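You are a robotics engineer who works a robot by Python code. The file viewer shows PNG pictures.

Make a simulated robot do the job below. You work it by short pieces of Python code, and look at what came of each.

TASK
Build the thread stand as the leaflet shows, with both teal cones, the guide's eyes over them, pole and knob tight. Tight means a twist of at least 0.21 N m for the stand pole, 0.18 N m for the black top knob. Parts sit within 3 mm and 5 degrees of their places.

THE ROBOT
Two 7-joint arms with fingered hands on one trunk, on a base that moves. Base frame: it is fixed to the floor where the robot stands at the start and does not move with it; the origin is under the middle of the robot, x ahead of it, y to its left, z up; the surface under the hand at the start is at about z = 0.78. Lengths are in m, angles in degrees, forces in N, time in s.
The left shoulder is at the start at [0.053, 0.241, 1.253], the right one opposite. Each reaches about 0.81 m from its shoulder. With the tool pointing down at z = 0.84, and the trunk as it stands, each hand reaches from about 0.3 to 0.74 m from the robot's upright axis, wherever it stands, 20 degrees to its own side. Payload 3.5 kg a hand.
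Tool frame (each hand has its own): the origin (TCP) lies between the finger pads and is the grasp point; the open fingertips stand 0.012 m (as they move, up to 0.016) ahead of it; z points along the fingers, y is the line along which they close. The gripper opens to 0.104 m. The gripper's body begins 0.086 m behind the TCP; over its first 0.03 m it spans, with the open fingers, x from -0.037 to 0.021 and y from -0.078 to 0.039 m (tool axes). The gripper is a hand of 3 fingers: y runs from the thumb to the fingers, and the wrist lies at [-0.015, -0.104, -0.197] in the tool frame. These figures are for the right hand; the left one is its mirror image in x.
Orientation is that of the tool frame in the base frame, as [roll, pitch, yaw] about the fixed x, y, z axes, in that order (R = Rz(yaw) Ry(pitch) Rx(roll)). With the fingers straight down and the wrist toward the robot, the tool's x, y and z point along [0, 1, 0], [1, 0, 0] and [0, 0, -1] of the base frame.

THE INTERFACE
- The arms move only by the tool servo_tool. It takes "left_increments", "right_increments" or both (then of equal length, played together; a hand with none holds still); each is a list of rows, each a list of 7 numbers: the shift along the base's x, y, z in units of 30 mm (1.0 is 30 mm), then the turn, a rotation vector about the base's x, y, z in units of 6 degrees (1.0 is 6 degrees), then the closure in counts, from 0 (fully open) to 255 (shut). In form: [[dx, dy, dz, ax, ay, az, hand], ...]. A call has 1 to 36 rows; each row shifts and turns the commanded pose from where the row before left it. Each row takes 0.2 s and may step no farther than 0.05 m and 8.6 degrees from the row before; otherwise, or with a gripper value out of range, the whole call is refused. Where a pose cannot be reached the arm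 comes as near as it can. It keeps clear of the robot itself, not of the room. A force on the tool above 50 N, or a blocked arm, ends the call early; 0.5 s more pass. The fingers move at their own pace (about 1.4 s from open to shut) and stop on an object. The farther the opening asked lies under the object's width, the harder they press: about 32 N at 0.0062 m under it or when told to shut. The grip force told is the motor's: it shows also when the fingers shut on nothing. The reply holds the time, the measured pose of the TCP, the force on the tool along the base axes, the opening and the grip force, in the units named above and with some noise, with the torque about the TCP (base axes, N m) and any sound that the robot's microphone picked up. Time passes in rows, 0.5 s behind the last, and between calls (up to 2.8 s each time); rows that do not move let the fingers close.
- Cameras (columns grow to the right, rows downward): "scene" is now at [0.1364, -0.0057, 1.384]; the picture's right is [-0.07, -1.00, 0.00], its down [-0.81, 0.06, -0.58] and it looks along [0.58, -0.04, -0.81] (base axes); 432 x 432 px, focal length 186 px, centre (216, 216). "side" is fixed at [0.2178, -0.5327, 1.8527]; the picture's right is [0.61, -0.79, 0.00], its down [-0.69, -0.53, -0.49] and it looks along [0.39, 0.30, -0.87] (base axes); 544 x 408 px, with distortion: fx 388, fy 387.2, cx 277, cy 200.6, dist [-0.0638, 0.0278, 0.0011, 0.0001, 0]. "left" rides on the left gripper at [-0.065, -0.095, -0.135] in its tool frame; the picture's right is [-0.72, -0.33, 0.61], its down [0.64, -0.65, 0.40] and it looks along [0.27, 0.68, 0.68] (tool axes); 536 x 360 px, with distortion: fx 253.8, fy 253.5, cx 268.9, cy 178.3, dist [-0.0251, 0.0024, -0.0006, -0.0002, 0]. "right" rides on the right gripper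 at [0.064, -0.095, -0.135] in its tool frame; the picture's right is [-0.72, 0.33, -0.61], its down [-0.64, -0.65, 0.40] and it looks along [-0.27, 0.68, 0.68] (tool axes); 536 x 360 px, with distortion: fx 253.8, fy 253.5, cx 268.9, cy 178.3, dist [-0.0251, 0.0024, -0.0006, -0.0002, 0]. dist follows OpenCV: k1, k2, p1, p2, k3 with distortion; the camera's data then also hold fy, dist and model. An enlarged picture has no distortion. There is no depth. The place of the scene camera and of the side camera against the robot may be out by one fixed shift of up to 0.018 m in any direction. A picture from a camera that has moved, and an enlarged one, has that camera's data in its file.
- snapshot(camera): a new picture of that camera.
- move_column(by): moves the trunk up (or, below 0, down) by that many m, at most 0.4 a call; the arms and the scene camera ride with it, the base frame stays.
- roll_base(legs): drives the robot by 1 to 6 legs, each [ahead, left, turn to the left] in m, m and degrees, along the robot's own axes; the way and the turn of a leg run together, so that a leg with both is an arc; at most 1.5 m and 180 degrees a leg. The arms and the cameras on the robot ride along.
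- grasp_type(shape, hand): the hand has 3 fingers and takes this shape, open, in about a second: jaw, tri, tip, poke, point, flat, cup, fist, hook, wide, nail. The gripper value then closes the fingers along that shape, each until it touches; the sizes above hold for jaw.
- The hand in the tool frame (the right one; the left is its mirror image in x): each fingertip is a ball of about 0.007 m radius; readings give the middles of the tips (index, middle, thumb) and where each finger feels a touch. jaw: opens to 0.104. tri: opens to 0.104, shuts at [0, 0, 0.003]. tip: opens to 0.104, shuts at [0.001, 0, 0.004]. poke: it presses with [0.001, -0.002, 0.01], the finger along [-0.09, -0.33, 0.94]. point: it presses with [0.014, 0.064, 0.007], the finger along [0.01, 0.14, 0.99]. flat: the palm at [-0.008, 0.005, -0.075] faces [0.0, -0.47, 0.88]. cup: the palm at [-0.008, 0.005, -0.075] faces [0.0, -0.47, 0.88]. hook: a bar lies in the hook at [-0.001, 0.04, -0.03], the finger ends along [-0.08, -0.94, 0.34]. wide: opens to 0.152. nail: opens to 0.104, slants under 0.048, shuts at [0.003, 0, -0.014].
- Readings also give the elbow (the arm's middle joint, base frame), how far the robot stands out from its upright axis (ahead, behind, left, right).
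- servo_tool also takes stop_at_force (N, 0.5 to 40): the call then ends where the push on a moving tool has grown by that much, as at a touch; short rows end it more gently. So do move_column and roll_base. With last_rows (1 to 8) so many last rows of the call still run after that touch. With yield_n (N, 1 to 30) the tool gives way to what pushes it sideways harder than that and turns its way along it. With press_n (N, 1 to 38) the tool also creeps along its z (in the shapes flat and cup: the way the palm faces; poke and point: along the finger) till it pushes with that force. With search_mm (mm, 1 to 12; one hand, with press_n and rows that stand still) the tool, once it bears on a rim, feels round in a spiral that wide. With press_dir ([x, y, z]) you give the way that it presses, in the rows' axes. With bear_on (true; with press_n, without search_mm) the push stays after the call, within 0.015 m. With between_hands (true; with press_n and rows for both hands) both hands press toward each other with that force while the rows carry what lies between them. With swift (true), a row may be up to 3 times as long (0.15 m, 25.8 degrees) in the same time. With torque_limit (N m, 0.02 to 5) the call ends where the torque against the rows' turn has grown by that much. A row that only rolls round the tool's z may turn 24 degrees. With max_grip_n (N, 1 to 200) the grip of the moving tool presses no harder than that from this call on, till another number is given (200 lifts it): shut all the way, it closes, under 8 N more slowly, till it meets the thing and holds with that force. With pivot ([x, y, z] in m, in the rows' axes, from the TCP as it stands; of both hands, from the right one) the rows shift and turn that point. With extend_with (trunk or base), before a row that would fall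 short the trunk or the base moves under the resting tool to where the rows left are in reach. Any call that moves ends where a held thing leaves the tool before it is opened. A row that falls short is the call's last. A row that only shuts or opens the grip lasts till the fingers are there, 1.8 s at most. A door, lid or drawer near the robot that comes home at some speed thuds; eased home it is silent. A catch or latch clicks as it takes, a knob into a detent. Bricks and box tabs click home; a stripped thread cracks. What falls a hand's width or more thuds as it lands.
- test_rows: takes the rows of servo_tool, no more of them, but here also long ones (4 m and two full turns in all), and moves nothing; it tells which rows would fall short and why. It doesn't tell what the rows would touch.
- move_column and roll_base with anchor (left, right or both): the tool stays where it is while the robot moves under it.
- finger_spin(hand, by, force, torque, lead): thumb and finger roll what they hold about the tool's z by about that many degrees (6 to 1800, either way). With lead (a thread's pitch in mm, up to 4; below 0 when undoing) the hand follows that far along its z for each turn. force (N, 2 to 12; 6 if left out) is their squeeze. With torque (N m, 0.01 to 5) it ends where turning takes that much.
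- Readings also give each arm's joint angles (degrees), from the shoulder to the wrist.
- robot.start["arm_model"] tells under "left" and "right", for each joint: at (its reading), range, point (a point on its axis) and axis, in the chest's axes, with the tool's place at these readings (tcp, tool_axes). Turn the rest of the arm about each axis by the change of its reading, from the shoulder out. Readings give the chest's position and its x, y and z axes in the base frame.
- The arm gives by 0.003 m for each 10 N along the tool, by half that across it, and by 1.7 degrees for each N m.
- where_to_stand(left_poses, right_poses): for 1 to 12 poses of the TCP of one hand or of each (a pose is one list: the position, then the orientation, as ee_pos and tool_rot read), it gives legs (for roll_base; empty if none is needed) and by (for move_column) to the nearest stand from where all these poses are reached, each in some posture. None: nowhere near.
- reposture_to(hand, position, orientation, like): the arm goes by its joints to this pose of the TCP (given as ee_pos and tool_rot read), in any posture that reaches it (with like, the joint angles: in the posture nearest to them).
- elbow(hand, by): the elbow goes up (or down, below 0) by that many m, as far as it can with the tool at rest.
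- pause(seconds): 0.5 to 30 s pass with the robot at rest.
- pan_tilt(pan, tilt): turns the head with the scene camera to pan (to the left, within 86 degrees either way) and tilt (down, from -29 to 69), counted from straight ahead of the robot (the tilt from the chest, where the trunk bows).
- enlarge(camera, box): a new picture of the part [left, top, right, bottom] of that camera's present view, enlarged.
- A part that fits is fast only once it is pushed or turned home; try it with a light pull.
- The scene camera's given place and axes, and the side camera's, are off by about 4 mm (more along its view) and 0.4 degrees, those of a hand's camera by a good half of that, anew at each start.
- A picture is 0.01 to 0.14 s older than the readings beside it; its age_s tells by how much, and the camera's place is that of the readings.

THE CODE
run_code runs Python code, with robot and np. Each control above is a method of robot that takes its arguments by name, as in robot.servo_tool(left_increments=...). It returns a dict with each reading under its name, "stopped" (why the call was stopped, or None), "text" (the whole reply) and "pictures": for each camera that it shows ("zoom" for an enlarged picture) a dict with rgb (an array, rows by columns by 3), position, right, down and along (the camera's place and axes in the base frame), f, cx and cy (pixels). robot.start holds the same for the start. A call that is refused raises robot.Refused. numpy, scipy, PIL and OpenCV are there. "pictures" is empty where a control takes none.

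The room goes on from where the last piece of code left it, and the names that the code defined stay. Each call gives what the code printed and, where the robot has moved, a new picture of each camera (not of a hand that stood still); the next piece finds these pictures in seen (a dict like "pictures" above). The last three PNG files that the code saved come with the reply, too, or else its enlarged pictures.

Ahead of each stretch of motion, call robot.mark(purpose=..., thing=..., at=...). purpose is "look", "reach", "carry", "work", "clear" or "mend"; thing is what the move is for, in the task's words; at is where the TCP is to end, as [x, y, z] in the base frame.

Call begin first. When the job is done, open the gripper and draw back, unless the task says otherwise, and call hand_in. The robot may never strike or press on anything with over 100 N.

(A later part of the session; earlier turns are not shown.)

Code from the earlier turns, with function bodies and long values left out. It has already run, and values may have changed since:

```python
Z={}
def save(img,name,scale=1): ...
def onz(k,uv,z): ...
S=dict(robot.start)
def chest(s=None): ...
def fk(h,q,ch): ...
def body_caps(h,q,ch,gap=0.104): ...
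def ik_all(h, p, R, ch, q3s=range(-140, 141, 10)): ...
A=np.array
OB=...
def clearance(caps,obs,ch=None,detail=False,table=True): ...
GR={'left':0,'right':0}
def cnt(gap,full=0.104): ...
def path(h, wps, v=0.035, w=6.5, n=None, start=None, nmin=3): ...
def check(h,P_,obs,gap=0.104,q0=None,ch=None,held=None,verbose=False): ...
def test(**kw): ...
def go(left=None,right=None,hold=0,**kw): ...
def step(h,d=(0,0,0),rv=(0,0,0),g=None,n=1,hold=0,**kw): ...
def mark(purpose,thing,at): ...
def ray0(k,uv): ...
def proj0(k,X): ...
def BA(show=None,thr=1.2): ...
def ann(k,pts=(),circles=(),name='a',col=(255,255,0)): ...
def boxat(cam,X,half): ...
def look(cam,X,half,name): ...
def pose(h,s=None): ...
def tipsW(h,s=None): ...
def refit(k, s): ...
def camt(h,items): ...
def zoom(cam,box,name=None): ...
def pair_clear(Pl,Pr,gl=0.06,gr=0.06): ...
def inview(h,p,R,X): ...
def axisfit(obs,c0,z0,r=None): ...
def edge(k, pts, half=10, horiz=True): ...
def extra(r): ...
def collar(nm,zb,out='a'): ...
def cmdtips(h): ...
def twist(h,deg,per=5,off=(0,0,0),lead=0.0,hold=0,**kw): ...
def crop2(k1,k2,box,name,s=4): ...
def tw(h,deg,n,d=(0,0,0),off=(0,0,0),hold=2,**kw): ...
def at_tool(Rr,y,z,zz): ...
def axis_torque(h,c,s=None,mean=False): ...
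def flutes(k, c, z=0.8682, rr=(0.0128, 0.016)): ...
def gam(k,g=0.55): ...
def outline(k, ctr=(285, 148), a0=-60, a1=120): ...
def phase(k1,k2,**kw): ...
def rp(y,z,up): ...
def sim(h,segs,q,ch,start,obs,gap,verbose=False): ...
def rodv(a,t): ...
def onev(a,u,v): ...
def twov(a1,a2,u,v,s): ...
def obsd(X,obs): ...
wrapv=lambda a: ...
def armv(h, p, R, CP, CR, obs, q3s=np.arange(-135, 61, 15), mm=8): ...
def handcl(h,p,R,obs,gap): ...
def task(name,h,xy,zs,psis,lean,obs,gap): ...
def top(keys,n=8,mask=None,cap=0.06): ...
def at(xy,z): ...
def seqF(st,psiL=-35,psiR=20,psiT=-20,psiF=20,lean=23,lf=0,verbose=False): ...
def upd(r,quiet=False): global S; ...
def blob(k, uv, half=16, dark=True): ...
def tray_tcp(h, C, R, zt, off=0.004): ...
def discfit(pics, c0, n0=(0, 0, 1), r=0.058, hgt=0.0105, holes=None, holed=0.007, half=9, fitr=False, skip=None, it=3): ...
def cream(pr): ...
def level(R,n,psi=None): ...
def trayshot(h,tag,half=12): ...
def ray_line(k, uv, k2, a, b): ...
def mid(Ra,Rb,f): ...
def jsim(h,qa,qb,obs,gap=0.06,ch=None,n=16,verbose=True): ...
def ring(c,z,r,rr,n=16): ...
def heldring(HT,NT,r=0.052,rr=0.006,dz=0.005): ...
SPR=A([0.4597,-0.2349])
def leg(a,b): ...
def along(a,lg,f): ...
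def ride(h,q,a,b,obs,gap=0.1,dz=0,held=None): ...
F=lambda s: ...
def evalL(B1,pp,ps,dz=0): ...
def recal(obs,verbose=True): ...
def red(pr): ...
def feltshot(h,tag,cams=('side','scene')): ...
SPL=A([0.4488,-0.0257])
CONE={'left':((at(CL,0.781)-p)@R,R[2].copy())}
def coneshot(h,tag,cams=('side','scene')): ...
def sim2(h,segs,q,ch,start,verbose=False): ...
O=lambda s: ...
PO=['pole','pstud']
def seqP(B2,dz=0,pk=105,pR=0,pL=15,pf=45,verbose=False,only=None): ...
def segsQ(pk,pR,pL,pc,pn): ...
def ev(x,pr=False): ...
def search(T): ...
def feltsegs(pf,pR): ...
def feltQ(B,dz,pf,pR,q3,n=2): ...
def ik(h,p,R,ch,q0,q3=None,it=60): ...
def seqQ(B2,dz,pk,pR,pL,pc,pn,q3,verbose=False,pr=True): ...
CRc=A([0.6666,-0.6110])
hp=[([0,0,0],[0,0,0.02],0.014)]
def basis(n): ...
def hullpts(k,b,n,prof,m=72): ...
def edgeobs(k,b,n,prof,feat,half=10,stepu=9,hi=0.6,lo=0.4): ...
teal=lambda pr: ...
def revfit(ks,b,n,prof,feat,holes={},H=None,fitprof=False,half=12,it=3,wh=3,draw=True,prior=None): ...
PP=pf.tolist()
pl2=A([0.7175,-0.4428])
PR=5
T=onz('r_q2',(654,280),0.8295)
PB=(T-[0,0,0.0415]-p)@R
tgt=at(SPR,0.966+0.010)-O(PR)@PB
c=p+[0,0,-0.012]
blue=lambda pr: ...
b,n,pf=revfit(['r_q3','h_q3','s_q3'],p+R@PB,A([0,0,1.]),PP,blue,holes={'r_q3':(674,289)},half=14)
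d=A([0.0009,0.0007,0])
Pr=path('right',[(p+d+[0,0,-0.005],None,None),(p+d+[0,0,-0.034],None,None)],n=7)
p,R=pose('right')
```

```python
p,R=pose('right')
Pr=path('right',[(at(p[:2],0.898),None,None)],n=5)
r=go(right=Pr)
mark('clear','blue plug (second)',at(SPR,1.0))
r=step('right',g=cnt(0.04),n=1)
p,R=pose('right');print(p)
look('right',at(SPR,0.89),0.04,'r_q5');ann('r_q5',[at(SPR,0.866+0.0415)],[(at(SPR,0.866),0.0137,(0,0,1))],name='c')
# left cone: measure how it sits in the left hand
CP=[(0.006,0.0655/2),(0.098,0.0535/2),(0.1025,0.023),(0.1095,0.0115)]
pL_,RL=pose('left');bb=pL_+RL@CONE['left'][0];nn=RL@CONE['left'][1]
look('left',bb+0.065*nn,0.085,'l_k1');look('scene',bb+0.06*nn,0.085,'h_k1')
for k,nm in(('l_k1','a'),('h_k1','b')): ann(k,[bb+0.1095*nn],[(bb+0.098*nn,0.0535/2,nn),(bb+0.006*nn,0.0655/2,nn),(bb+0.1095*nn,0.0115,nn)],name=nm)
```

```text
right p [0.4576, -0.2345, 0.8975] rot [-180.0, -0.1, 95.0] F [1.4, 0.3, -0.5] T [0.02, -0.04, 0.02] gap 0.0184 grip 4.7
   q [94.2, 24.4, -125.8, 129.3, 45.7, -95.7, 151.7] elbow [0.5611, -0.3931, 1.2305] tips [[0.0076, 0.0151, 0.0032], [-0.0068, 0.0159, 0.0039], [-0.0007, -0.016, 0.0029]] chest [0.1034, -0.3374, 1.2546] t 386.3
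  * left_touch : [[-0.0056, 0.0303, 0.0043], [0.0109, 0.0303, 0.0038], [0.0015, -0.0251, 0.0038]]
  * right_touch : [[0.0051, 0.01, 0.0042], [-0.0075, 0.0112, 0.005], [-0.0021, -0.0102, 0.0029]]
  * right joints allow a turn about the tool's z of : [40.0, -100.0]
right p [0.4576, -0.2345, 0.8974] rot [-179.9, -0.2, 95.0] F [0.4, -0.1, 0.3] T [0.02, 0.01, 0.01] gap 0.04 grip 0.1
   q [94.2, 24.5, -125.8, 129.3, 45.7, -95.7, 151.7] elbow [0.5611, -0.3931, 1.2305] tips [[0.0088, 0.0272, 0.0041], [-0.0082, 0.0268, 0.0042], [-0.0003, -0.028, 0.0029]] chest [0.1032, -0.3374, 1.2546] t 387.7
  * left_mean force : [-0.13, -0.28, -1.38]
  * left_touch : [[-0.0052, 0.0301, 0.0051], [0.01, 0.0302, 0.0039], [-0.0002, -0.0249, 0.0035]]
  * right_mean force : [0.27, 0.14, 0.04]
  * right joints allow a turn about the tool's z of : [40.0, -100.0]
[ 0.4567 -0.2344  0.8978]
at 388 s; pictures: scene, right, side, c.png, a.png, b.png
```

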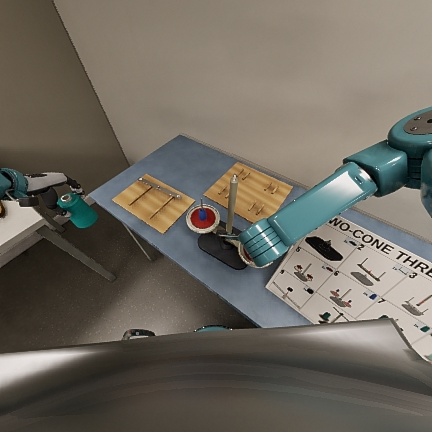

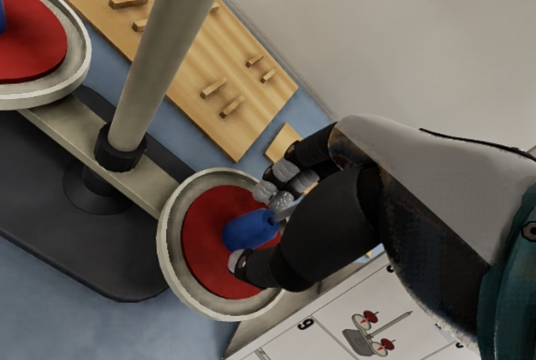

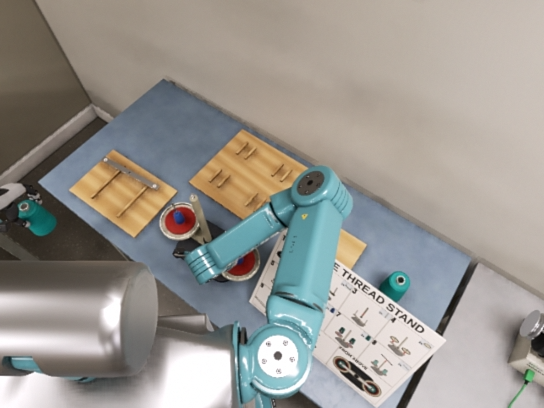

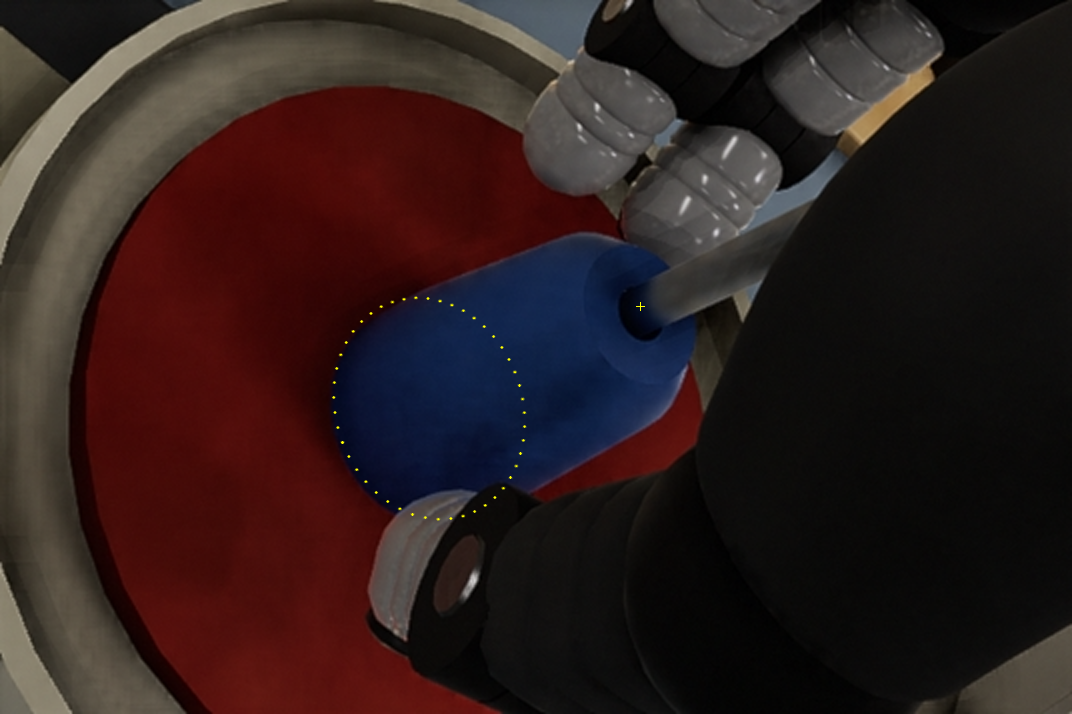

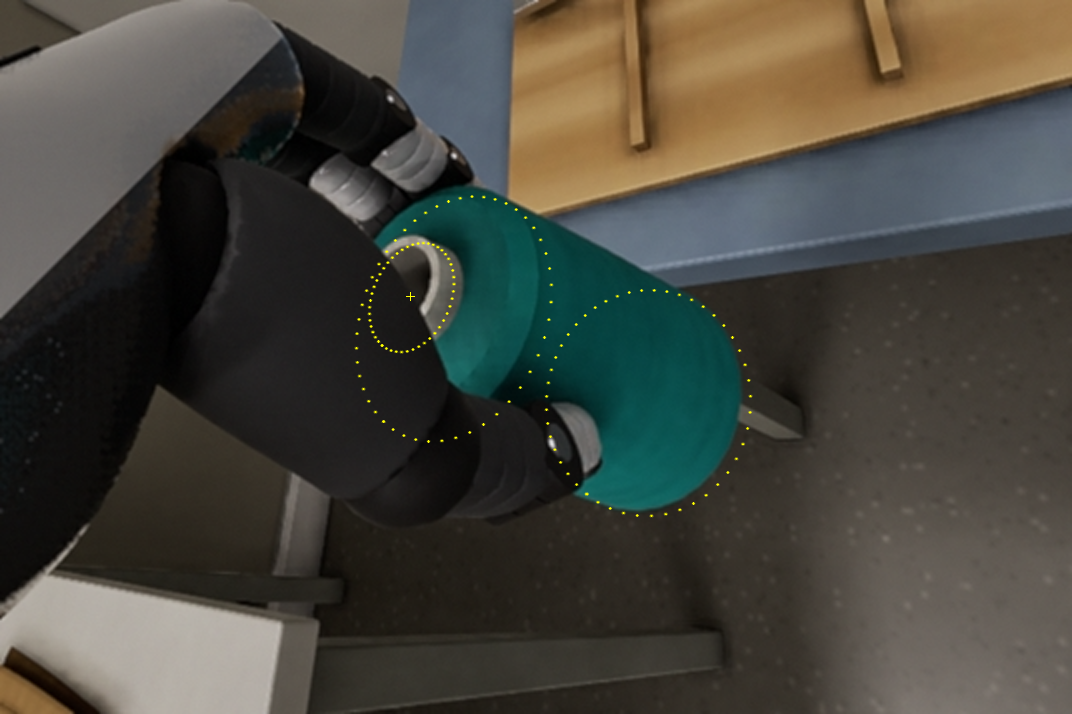

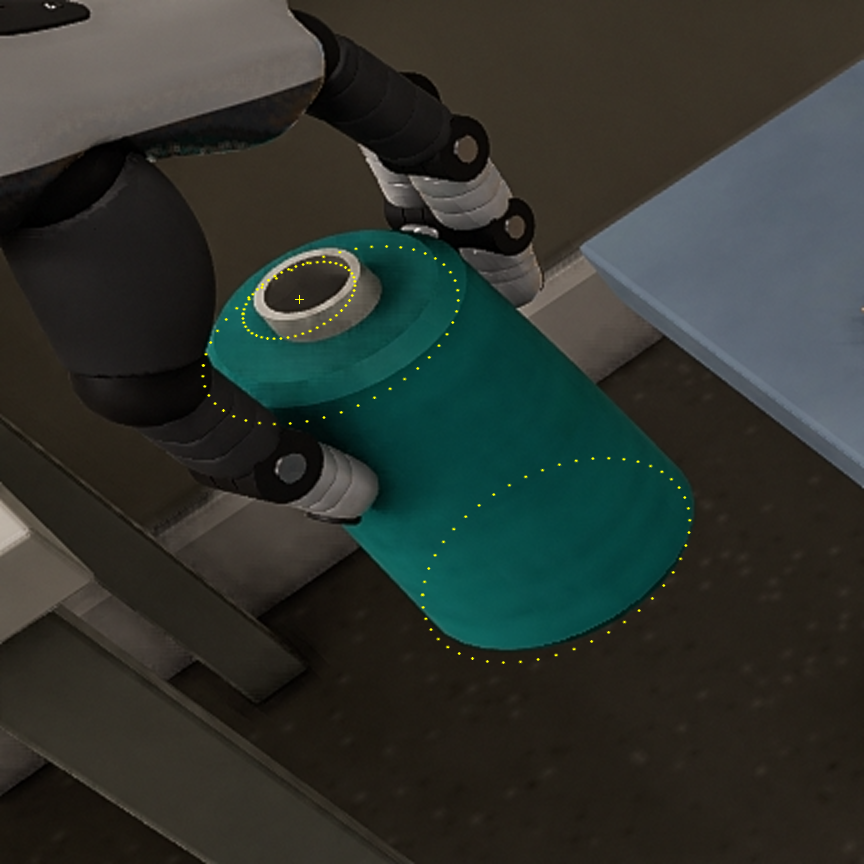

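```python
CP=[(0.006,0.0655/2),(0.098,0.0535/2),(0.102,0.024),(0.1095,0.0005)]
b,n,pf=revfit(['l_k1','h_k1'],bb+[0.002,0.001,0.002],nn,CP,teal,holes={'h_k1':(308,285)},half=16)
print((b-pL_)@RL,n@RL)
CONE['left']=((b-pL_)@RL,n@RL)
hc=[([0,0,0],[0,0,0.05],0.033)]
ch=chest();ql=A(S['left_joint angles'],float)
for ps in(0,10,20,30,40):
    out,q,cur=sim2('left',[('>',[(at((0.36,0.07),1.07),F((ps+32)/2)),(at(SPL,1.06),F(ps))],['pole','pstud'],0.06,hc),('down',[(at(SPL,0.945),None)],['pole','pstud'],0.09,hc)],ql,ch,(pL_,RL))
    print(ps,out,q.round(0),fk('left',q,ch)[2][3].round(3))
```

```text
bottom [0.1965 0.2434 0.8992] top [0.199  0.2457 1.0087] tilt x,y [1.3 1.2] {'l_k1': 80, 'h_k1': 125} med 1.79 
[0.0018 0.0026 0.0795] [ 0.0087  0.0275 -0.9996]
0 ['>:62(pole/held@10) m26j4 q3=-90', 'down:62(pole/held@0) m42j4 q3=-97'] [ 84.  25. -97.  98.  53. -51.  44.] [0.1   0.116 1.194]
10 ['>:62(pole/held@10) m25j4 q3=-90', 'down:60(pole/cam@3) m40j4 q3=-97'] [ 84.  23. -97. 100.  47. -57.  58.] [0.107 0.112 1.194]
20 ['>:62(pole/held@10) m25j4 q3=-90', 'down:42(pole/cam@4) m39j4 q3=-98'] [ 85.  21. -98. 101.  43. -64.  71.] [0.117 0.106 1.195]
30 ['>:62(pole/held@10) m24j4 q3=-90', 'down:24(pole/cam@3) m36j6 q3=-99'] [ 85.  18. -99. 100.  41. -71.  82.] [0.13  0.098 1.196]
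40 ['>:62(pole/held@10) m24j4 q3=-91', 'down:6(pole/cam@3) m29j6 q3=-99'] [ 85.  15. -99.  99.  41. -78.  91.] [0.143 0.088 1.197]
at 388 s; pictures: a.png, b.png
```

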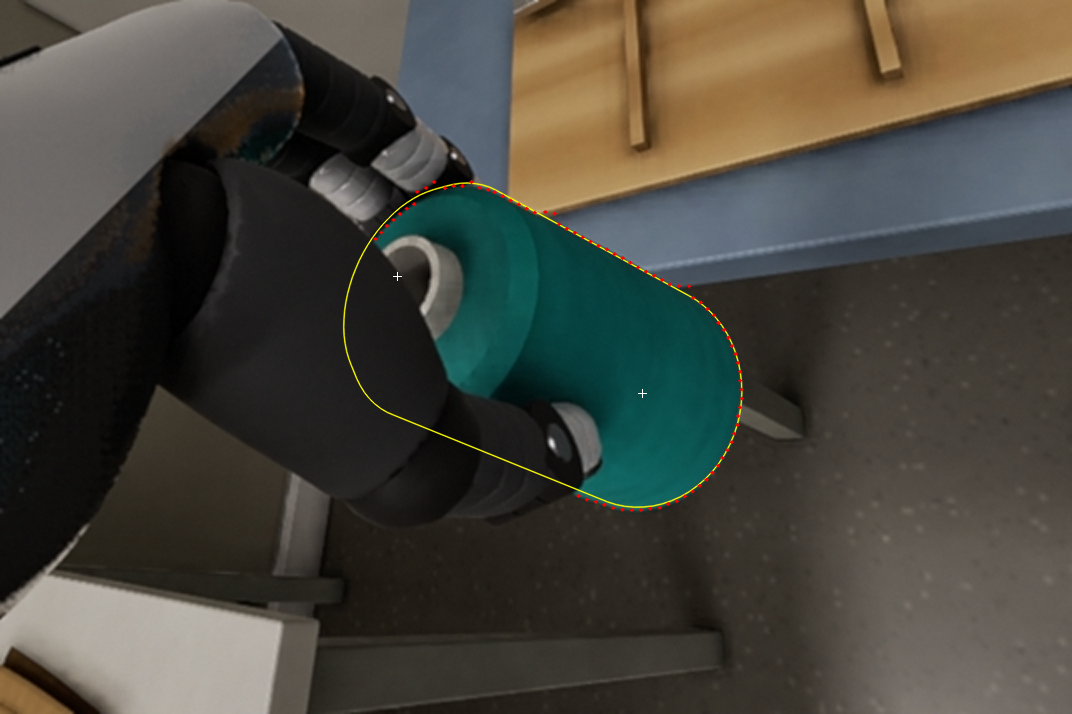

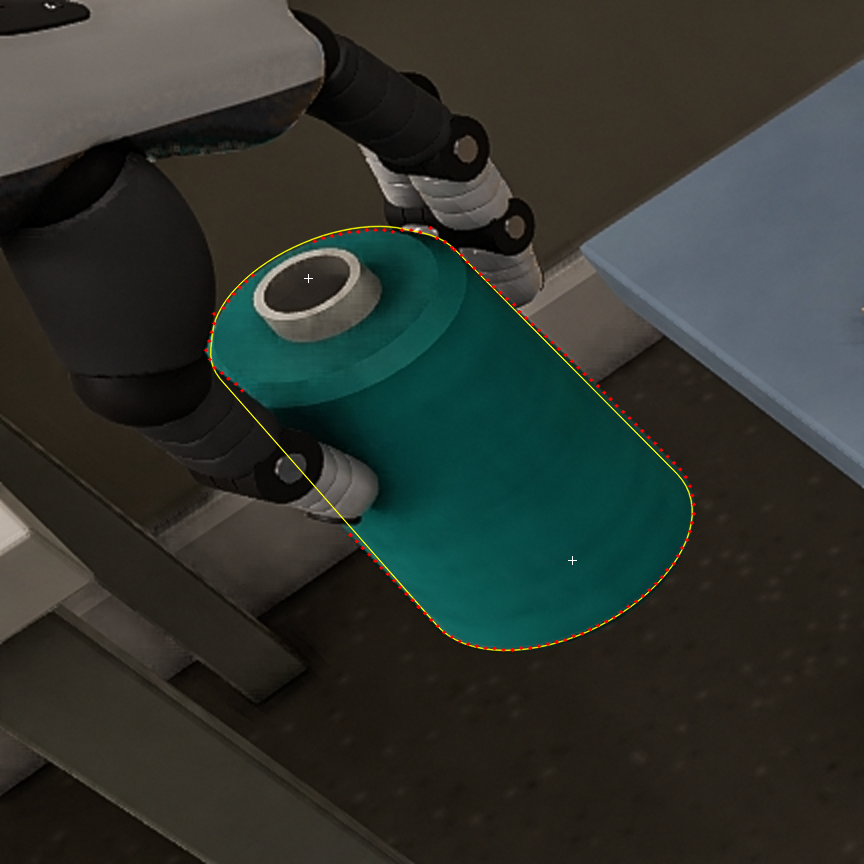

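```python
OB['coneR']=(at(CRc,0.80),at(CRc,0.865),0.03)
PCL=5;RLt=level(F(PCL),F(PCL)@CONE['left'][1],PCL)
tl=at(SPL,0.966+0.014)-RLt@CONE['left'][0];print(tl)
gc=cnt(0.082);PC=-88
wr=[(at(SPR,0.995),O(5),None),(at((0.55,-0.245),1.075),O(-10),cnt(0.05)),(at((0.67,-0.35),1.055),O(-46),gc),(at(CRc+[0.005,0.02],0.99),O(PC),gc),(at(CRc,0.94),O(PC),gc),(at(CRc,0.86),O(PC),gc)]
Pr=path('right',wr,v=0.035,w=7.5);N=len(Pr)-1
Pl=path('left',[(at((0.30,0.14),1.05),F(22),None),(at(SPL+[-0.035,0.035],1.075),RLt,None),(tl,RLt,None)],n=N)
q=check('right',Pr,['pole','pstud'],gap=0.082);q=check('left',Pl,['pole','pstud','spL'],gap=0.06,held=[([0,0,0],[0,0,0.047],0.033)]);pair_clear(Pl,Pr);test(left=Pl,right=Pr)
ch=chest()
for q3 in(-100,-110,-120,-135):
    qs=[q for q in ik_all('right',at(CRc,0.86),O(PC),ch,[q3]) if q[5]<0 and q[1]<120]
    print(q3,qs[0].round(0),clearance(body_caps('right',qs[0],ch,0.082),PO,ch,detail=True))
```

```text
[ 0.4442 -0.0286  1.0594]
rows 24 min clearance ((0.049, 'leafB', 'fore'), 23, True) ik fails [] end q [ 102.   81. -138.  100.   65.  -83.  158.] elbow [ 0.524 -0.68   1.24 ]
rows 24 min clearance ((0.013, 'spL', 'held'), 23, True) ik fails [] end q [ 96.  26. -91. 106.  61. -63.  50.] elbow [0.097 0.124 1.256]
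between arms (0.27, 'cam', 'cam') at row 4
every row is in reach
-100 [  69.   84. -100.  100.   62.  -88.  155.] [(0.045, 'leafB', 'fore'), (0.045, 'leafF', 'fore'), (0.116, 'table', 'th1'), (0.139, 'wall', 'cam')]
-110 [  78.   84. -110.  100.   63.  -87.  156.] [(0.046, 'leafB', 'fore'), (0.046, 'leafF', 'fore'), (0.116, 'table', 'th1'), (0.139, 'wall', 'cam')]
-120 [  87.   83. -120.  100.   63.  -86.  156.] [(0.047, 'leafB', 'fore'), (0.047, 'leafF', 'fore'), (0.116, 'table', 'th1'), (0.139, 'wall', 'cam')]
-135 [ 100.   82. -135.  100.   65.  -84.  157.] [(0.049, 'leafB', 'fore'), (0.049, 'leafF', 'fore'), (0.116, 'table', 'th1'), (0.139, 'wall', 'cam')]
at 388 s; pictures: scene, side
```

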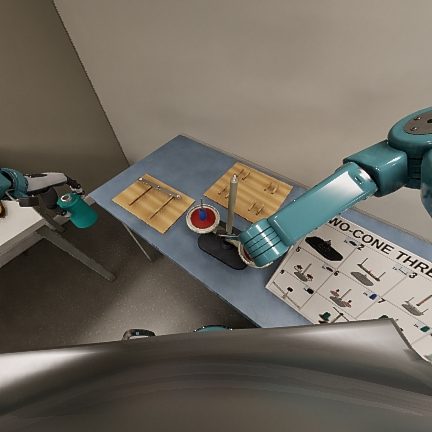

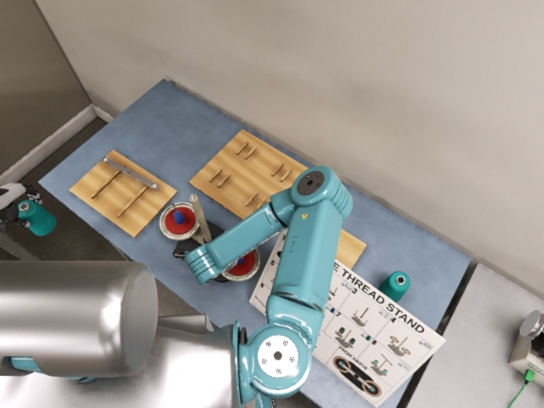

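```python
mark('carry','teal cone (left); the right hand reaches for the other teal cone',at(SPL,0.946))
r=go(left=Pl,right=Pr)
pL_,RL=pose('left');bb=pL_+RL@CONE['left'][0];nn=RL@CONE['left'][1];print(pL_,bb)
look('left',bb+0.04*nn,0.1,'l_k2');look('scene',bb+0.04*nn,0.085,'h_k2');look('side',bb+0.04*nn,0.085,'s_k2')
b,n,pf=revfit(['l_k2','h_k2','s_k2'],bb,nn,CP,teal,half=14)
print(b[:2]-SPL,(b-pL_)@RL,n@RL)
```

```text
left p [0.4447, -0.0285, 1.0586] rot [178.1, -0.6, 95.0] F [-0.3, -0.1, -0.9] T [0.01, -0.02, 0.01] gap 0.0525 grip 17.7
   q [95.8, 26.6, -89.9, 106.8, 61.3, -63.4, 50.2] elbow [0.0973, 0.1261, 1.2504] tips [[-0.0051, 0.0358, 0.0051], [0.0106, 0.0341, 0.0039], [0.0, -0.031, 0.0029]] chest [0.1055, -0.3374, 1.2527] t 393.0
right p [0.6676, -0.6107, 0.8599] rot [-180.0, 0.0, 1.8] F [-0.7, -0.5, 0.2] T [-0.01, -0.01, 0.02] gap 0.0805 grip 0.0
   q [94.4, 83.0, -127.8, 100.2, 64.2, -85.3, 156.6] elbow [0.5189, -0.6856, 1.231] tips [[0.0091, 0.048, 0.0036], [-0.0088, 0.0477, 0.0034], [-0.0007, -0.0493, 0.0033]] chest [0.1055, -0.3374, 1.2527] t 393.0
  * left_touch : [[-0.0051, 0.0297, 0.0051], [0.0107, 0.0302, 0.004], [0.0002, -0.025, 0.003]]
  * left joints allow a turn about the tool's z of : [120.0, -150.0]
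  * right joints allow a turn about the tool's z of : [30.0, -360.0]
[ 0.445  -0.029   1.0597] [ 0.4499 -0.026   0.9804]
bottom [ 0.449  -0.0246  0.9799] top [ 0.4473 -0.0262  1.0894] tilt x,y [-0.9 -0.8] {'l_k2': 68, 'h_k2': 106, 's_k2': 118} med 1.75 
[0.0002 0.0011] [0.0032 0.0018 0.0799] [-0.0029  0.0156 -0.9999]
at 393 s; pictures: scene, right, left, side, a.png, b.png, c.png
```

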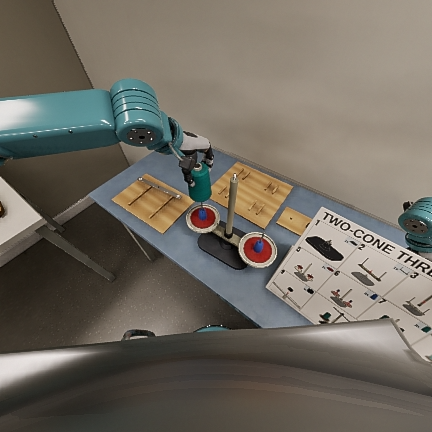

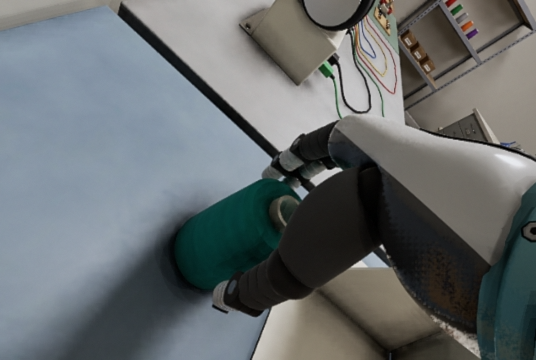

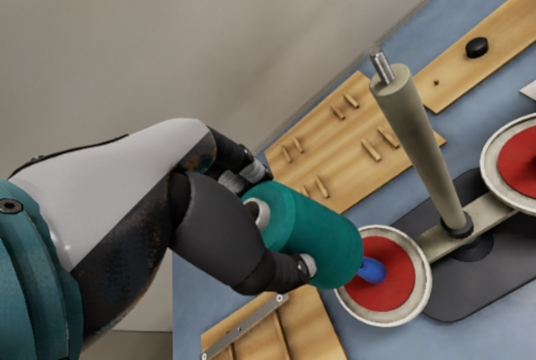

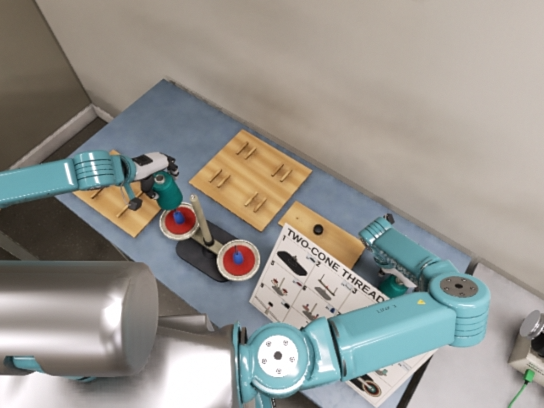

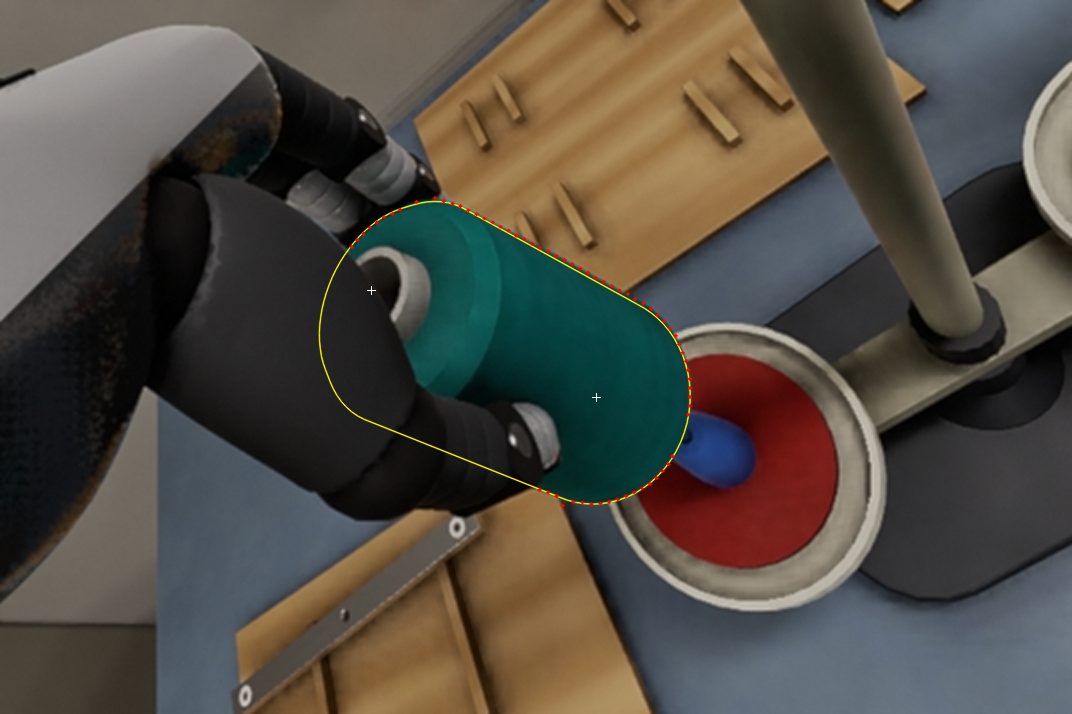

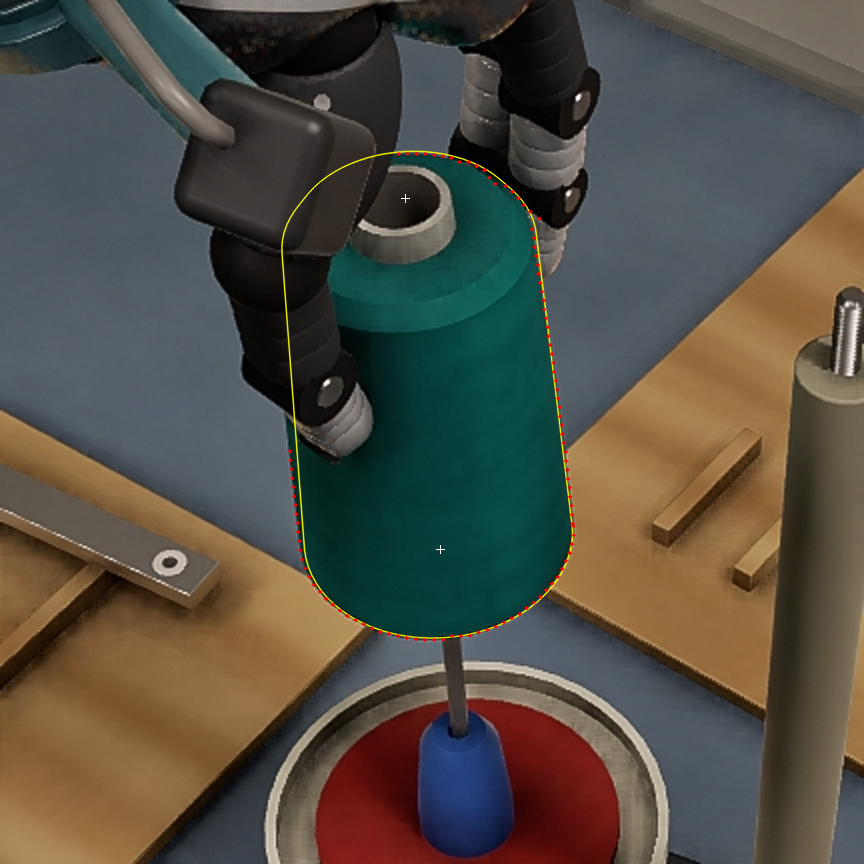

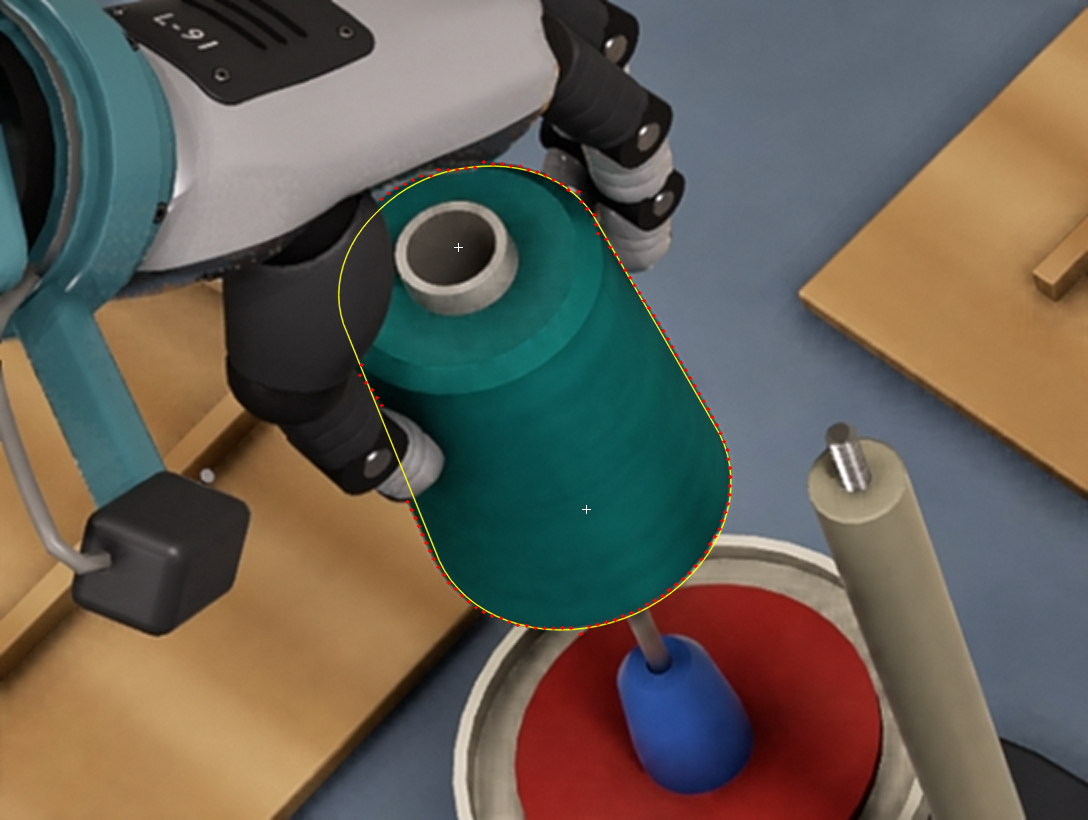

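```python
CP=[(0.006,0.0665/2),(0.098,0.055/2),(0.102,0.0245),(0.1095,0.0005)]
b,n,pf=revfit(['l_k2','h_k2','s_k2'],b,n,CP,teal,holes={'s_k2':(451,250),'h_k2':(401,199)},half=10,fitprof=True,draw=False)
print(b[:2]-SPL,(b-pL_)@RL,n@RL)
CP=pf.tolist();bL,nL=b,n
p,R=pose('right');look('right',at(CRc,0.84),0.085,'r_k2');look('side',at(CRc,0.84),0.07,'s_k3')
b,n,pf=revfit(['r_k2','s_k3'],at(CRc,0.781),A([0,0,1.]),CP,teal,half=14,prior=lambda b,n:[n[0]*1e3,n[1]*1e3,(b[2]-0.781)*3e3])
print(p,(b-p)@R)
```

```text
bottom [ 0.4491 -0.0243  0.9804] top [ 0.4453 -0.0254  1.0901] tilt x,y [-2.  -0.5] {'l_k2': 55, 'h_k2': 106, 's_k2': 108} med 0.74 [[0.0068, 0.0334], [0.097, 0.0284], [0.1013, 0.0243], [0.1098, 0.0005]]
[0.0003 0.0014] [0.0036 0.0019 0.0795] [ 0.0033 -0.0031 -1.    ]
bottom [ 0.6672 -0.6115  0.782 ] top [ 0.6662 -0.6114  0.8918] tilt x,y [-0.5  0. ] {'r_k2': 71, 's_k3': 39} med 0.57 
[ 0.6678 -0.6113  0.8603] [-0.0006  0.0002  0.0783]
at 393 s; pictures: a.png, b.png
```

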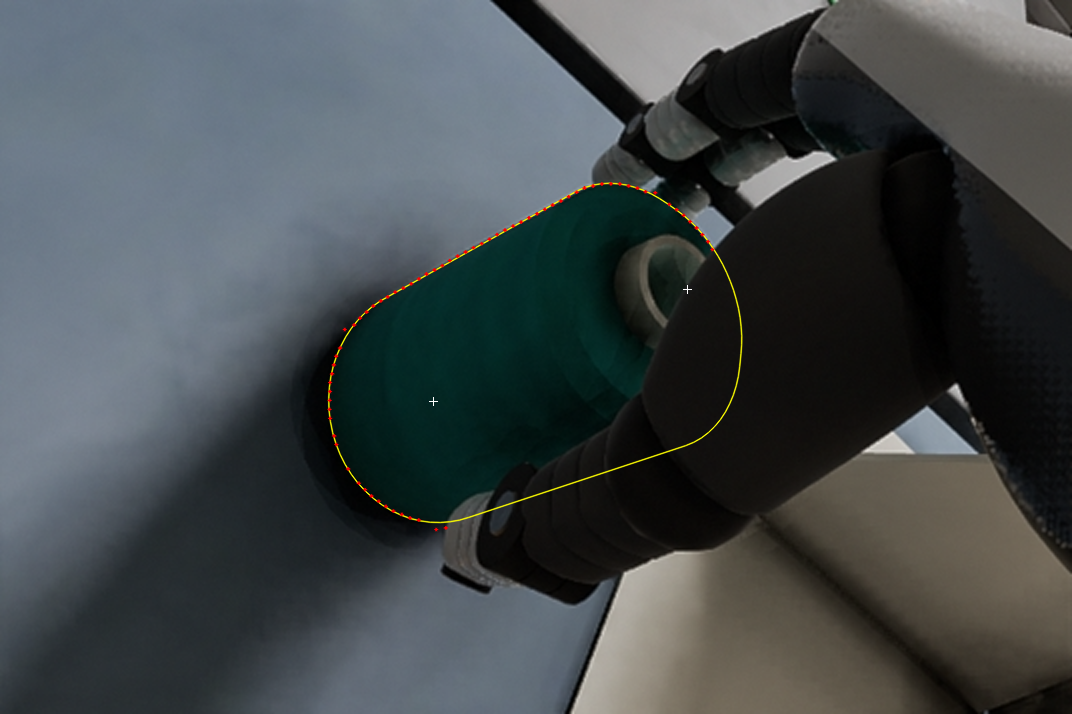

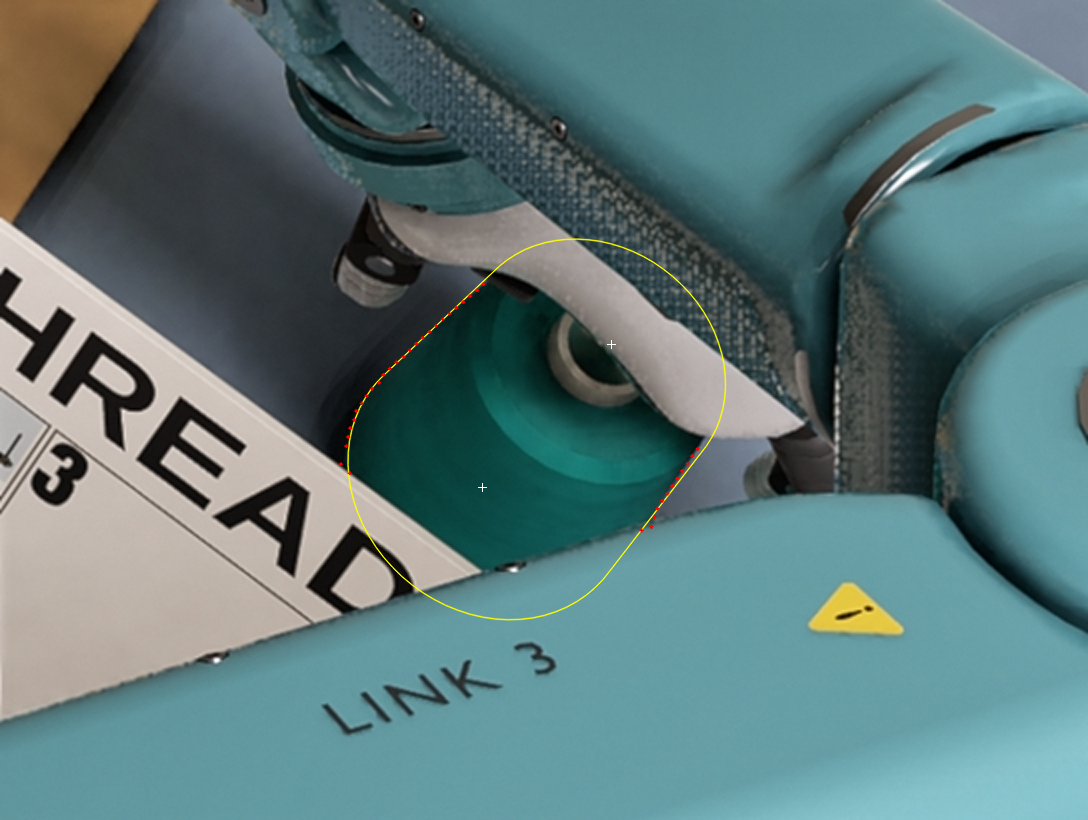

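```python
CONE['left']=((bL-pL_)@RL,nL@RL)
RLt=level(F(PCL),F(PCL)@CONE['left'][1],PCL)
t1=at(SPL,0.962)-RLt@CONE['left'][0];t2=at(SPL,0.915)-RLt@CONE['left'][0]
Pl=path('left',[(t1,RLt,None),(t2,RLt,None)],n=7)
p,R=pose('right');gcl=cnt(0.035)
Pr=[(p,R,GR['right'])]+[(p,R,gcl)]*7
r=go(left=Pl,right=Pr,max_grip_n=18)
pL_,RL=pose('left');bb=pL_+RL@CONE['left'][0];nn=RL@CONE['left'][1];print(pL_,bb)
look('left',bb+0.04*nn,0.1,'l_k4');look('scene',bb+0.04*nn,0.085,'h_k4');look('side',bb+0.04*nn,0.085,'s_k4')
b,n,pf=revfit(['l_k4','h_k4','s_k4'],bb,nn,CP,teal,half=12)
print(b[:2]-SPL,(b-pL_)@RL,n@RL)
```

```text
left p [0.4467, -0.029, 0.995] rot [-179.6, 0.0, 95.0] F [-0.5, 0.3, -2.3] T [-0.01, 0.0, -0.03] gap 0.0525 grip 17.9
   q [89.3, 24.8, -93.9, 102.6, 55.7, -59.0, 50.4] elbow [0.1044, 0.118, 1.2182] tips [[-0.0051, 0.0358, 0.0051], [0.0106, 0.0341, 0.0039], [0.0, -0.031, 0.0029]] chest [0.1039, -0.3392, 1.2542] t 394.9
right p [0.6679, -0.6108, 0.8602] rot [-180.0, 0.0, 1.8] F [0.4, 1.1, 0.4] T [0.0, 0.05, 0.0] gap 0.0477 grip 18.0
   q [94.1, 82.6, -127.9, 99.8, 64.3, -84.9, 156.8] elbow [0.5201, -0.6827, 1.2313] tips [[0.009, 0.0298, 0.0043], [-0.0092, 0.0297, 0.0043], [0.0001, -0.0339, 0.0032]] chest [0.1039, -0.3392, 1.2542] t 394.9
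  * left_touch : [[-0.0053, 0.0302, 0.0055], [0.0103, 0.0297, 0.0035], [-0.0005, -0.0248, 0.0031]]
  * right_touch : [[0.0078, 0.0257, 0.0042], [-0.0067, 0.0271, 0.0039], [0.0009, -0.0286, 0.0039]]
  * left joints allow a turn about the tool's z of : [110.0, -140.0]
  * right joints allow a turn about the tool's z of : [30.0, -360.0]
[ 0.4471 -0.0297  0.995 ] [ 0.4482 -0.026   0.9156]
bottom [ 0.4491 -0.0259  0.9163] top [ 0.4495 -0.0253  1.0262] tilt x,y [0.2 0.3] {'l_k4': 70, 'h_k4': 86, 's_k4': 90} med 0.82 
[ 0.0003 -0.0002] [0.0036 0.0028 0.0787] [ 0.0058 -0.0021 -1.    ]
at 395 s; pictures: scene, right, left, side, a.png, b.png, c.png
```

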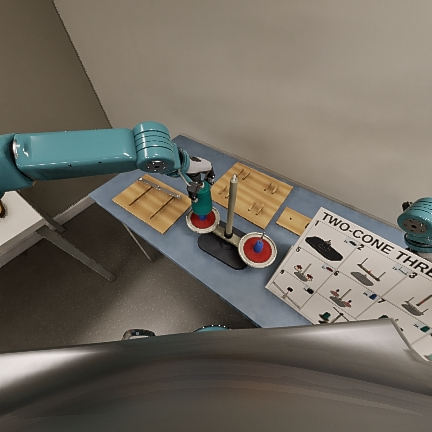

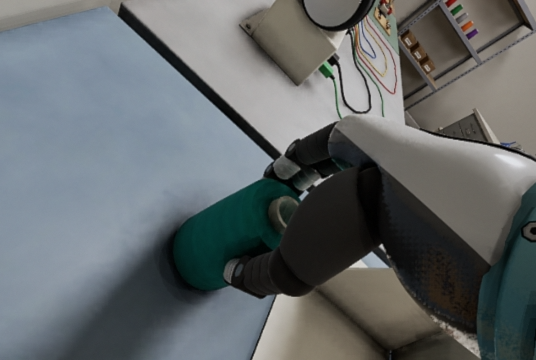

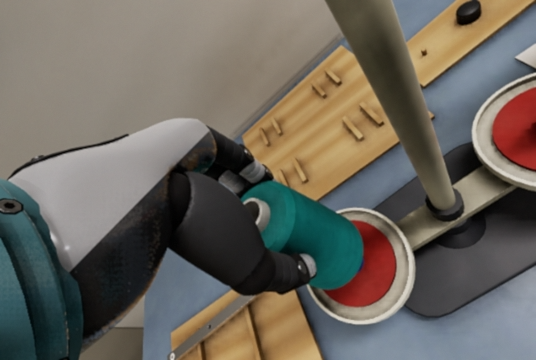

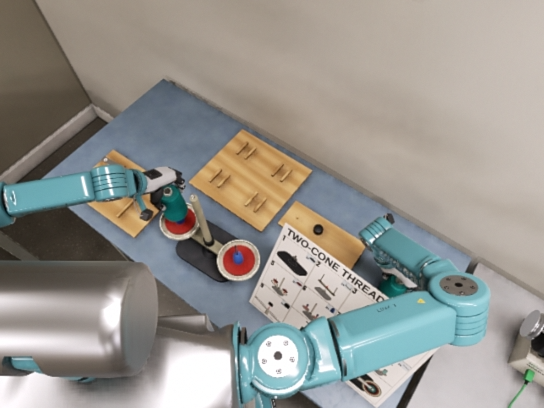

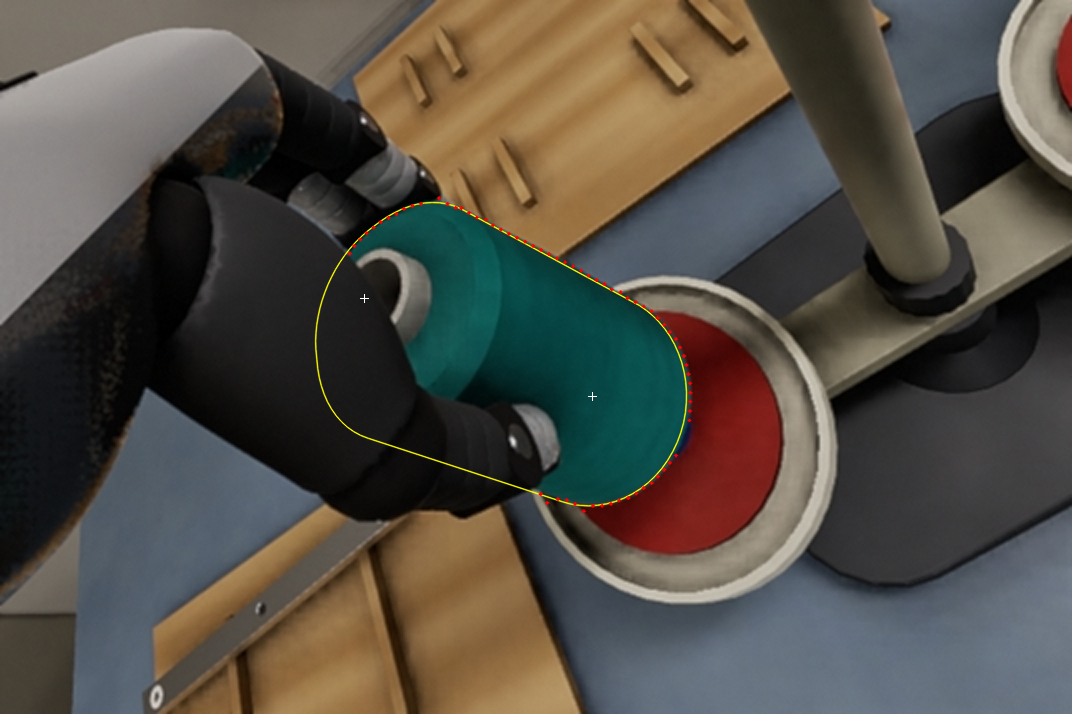

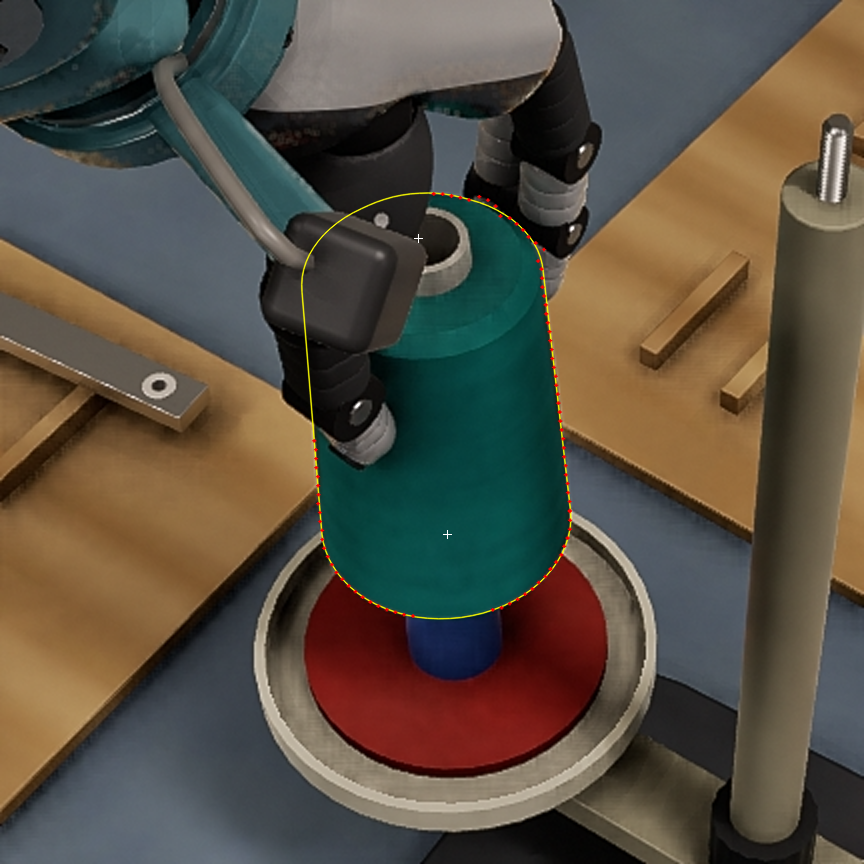

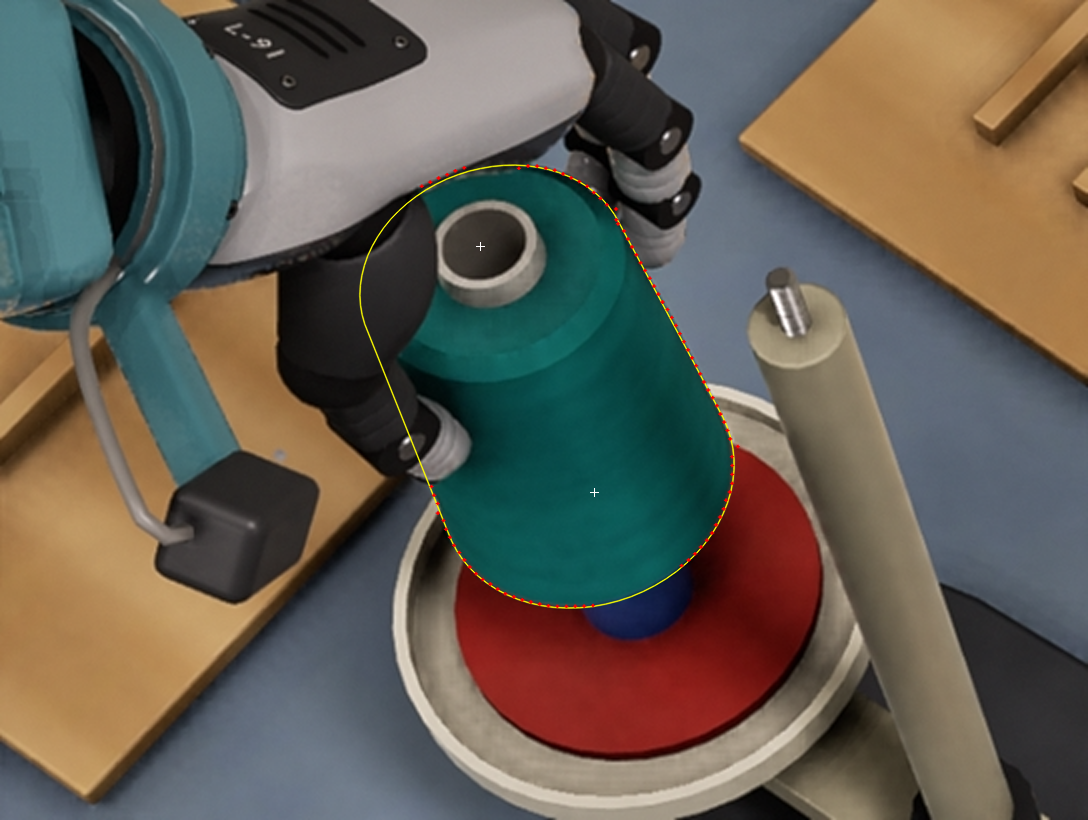

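```python
CONE['left']=((b-pL_)@RL,n@RL)
Pl=path('left',[(pL_+[-0.0002,0.0002,-0.054],None,None)],n=12)
r=go(left=Pl,stop_at_force=3.0)
pL_,RL=pose('left');bb=pL_+RL@CONE['left'][0];nn=RL@CONE['left'][1];print(pL_,bb)
look('left',bb+0.04*nn,0.1,'l_k5');look('scene',bb+0.04*nn,0.085,'h_k5');look('side',bb+0.04*nn,0.085,'s_k5')
b,n,pf=revfit(['l_k5','h_k5','s_k5'],bb,nn,CP,teal,half=12)
print(b[:2]-SPL,(b-pL_)@RL,n@RL)
```

```text
STOPPED: stopped in row 12 (left hand): the force on the tool changed by as much as was asked; the commanded pose now lies on the row's line, as far along as the tool got
left p [0.4478, -0.0285, 0.9472] rot [-179.6, 0.0, 95.0] F [0.8, -0.2, -0.3] T [0.02, -0.07, -0.01] gap 0.0525 grip 17.8
   q [83.6, 23.9, -95.7, 99.9, 49.3, -55.7, 51.3] elbow [0.1055, 0.1131, 1.1922] tips [[-0.0051, 0.0358, 0.0051], [0.0106, 0.0341, 0.0039], [0.0, -0.031, 0.0029]] chest [0.1038, -0.3392, 1.2541] t 397.9
  * left_touch : [[-0.0045, 0.0303, 0.0056], [0.0111, 0.0302, 0.0039], [0.0002, -0.0248, 0.0037]]
  * right_touch : [[0.0089, 0.0262, 0.0044], [-0.0068, 0.0275, 0.0043], [0.0007, -0.0294, 0.0028]]
  * left joints allow a turn about the tool's z of : [110.0, -140.0]
  * stopped in row 12 (left hand) : the force on the tool changed by as much as was asked; the commanded pose now lies on the row's line, as far along as the tool got
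[ 0.4477 -0.0302  0.9473] [ 0.4498 -0.0263  0.8686]
bottom [ 0.4493 -0.0264  0.8694] top [ 0.4494 -0.0263  0.9793] tilt x,y [0.  0.1] {'l_k5': 70, 'h_k5': 85, 's_k5': 86} med 0.71 
[ 0.0005 -0.0007] [0.0035 0.0023 0.0778] [ 0.0027 -0.0046 -1.    ]
at 398 s; pictures: scene, left, side, a.png, b.png, c.png
```

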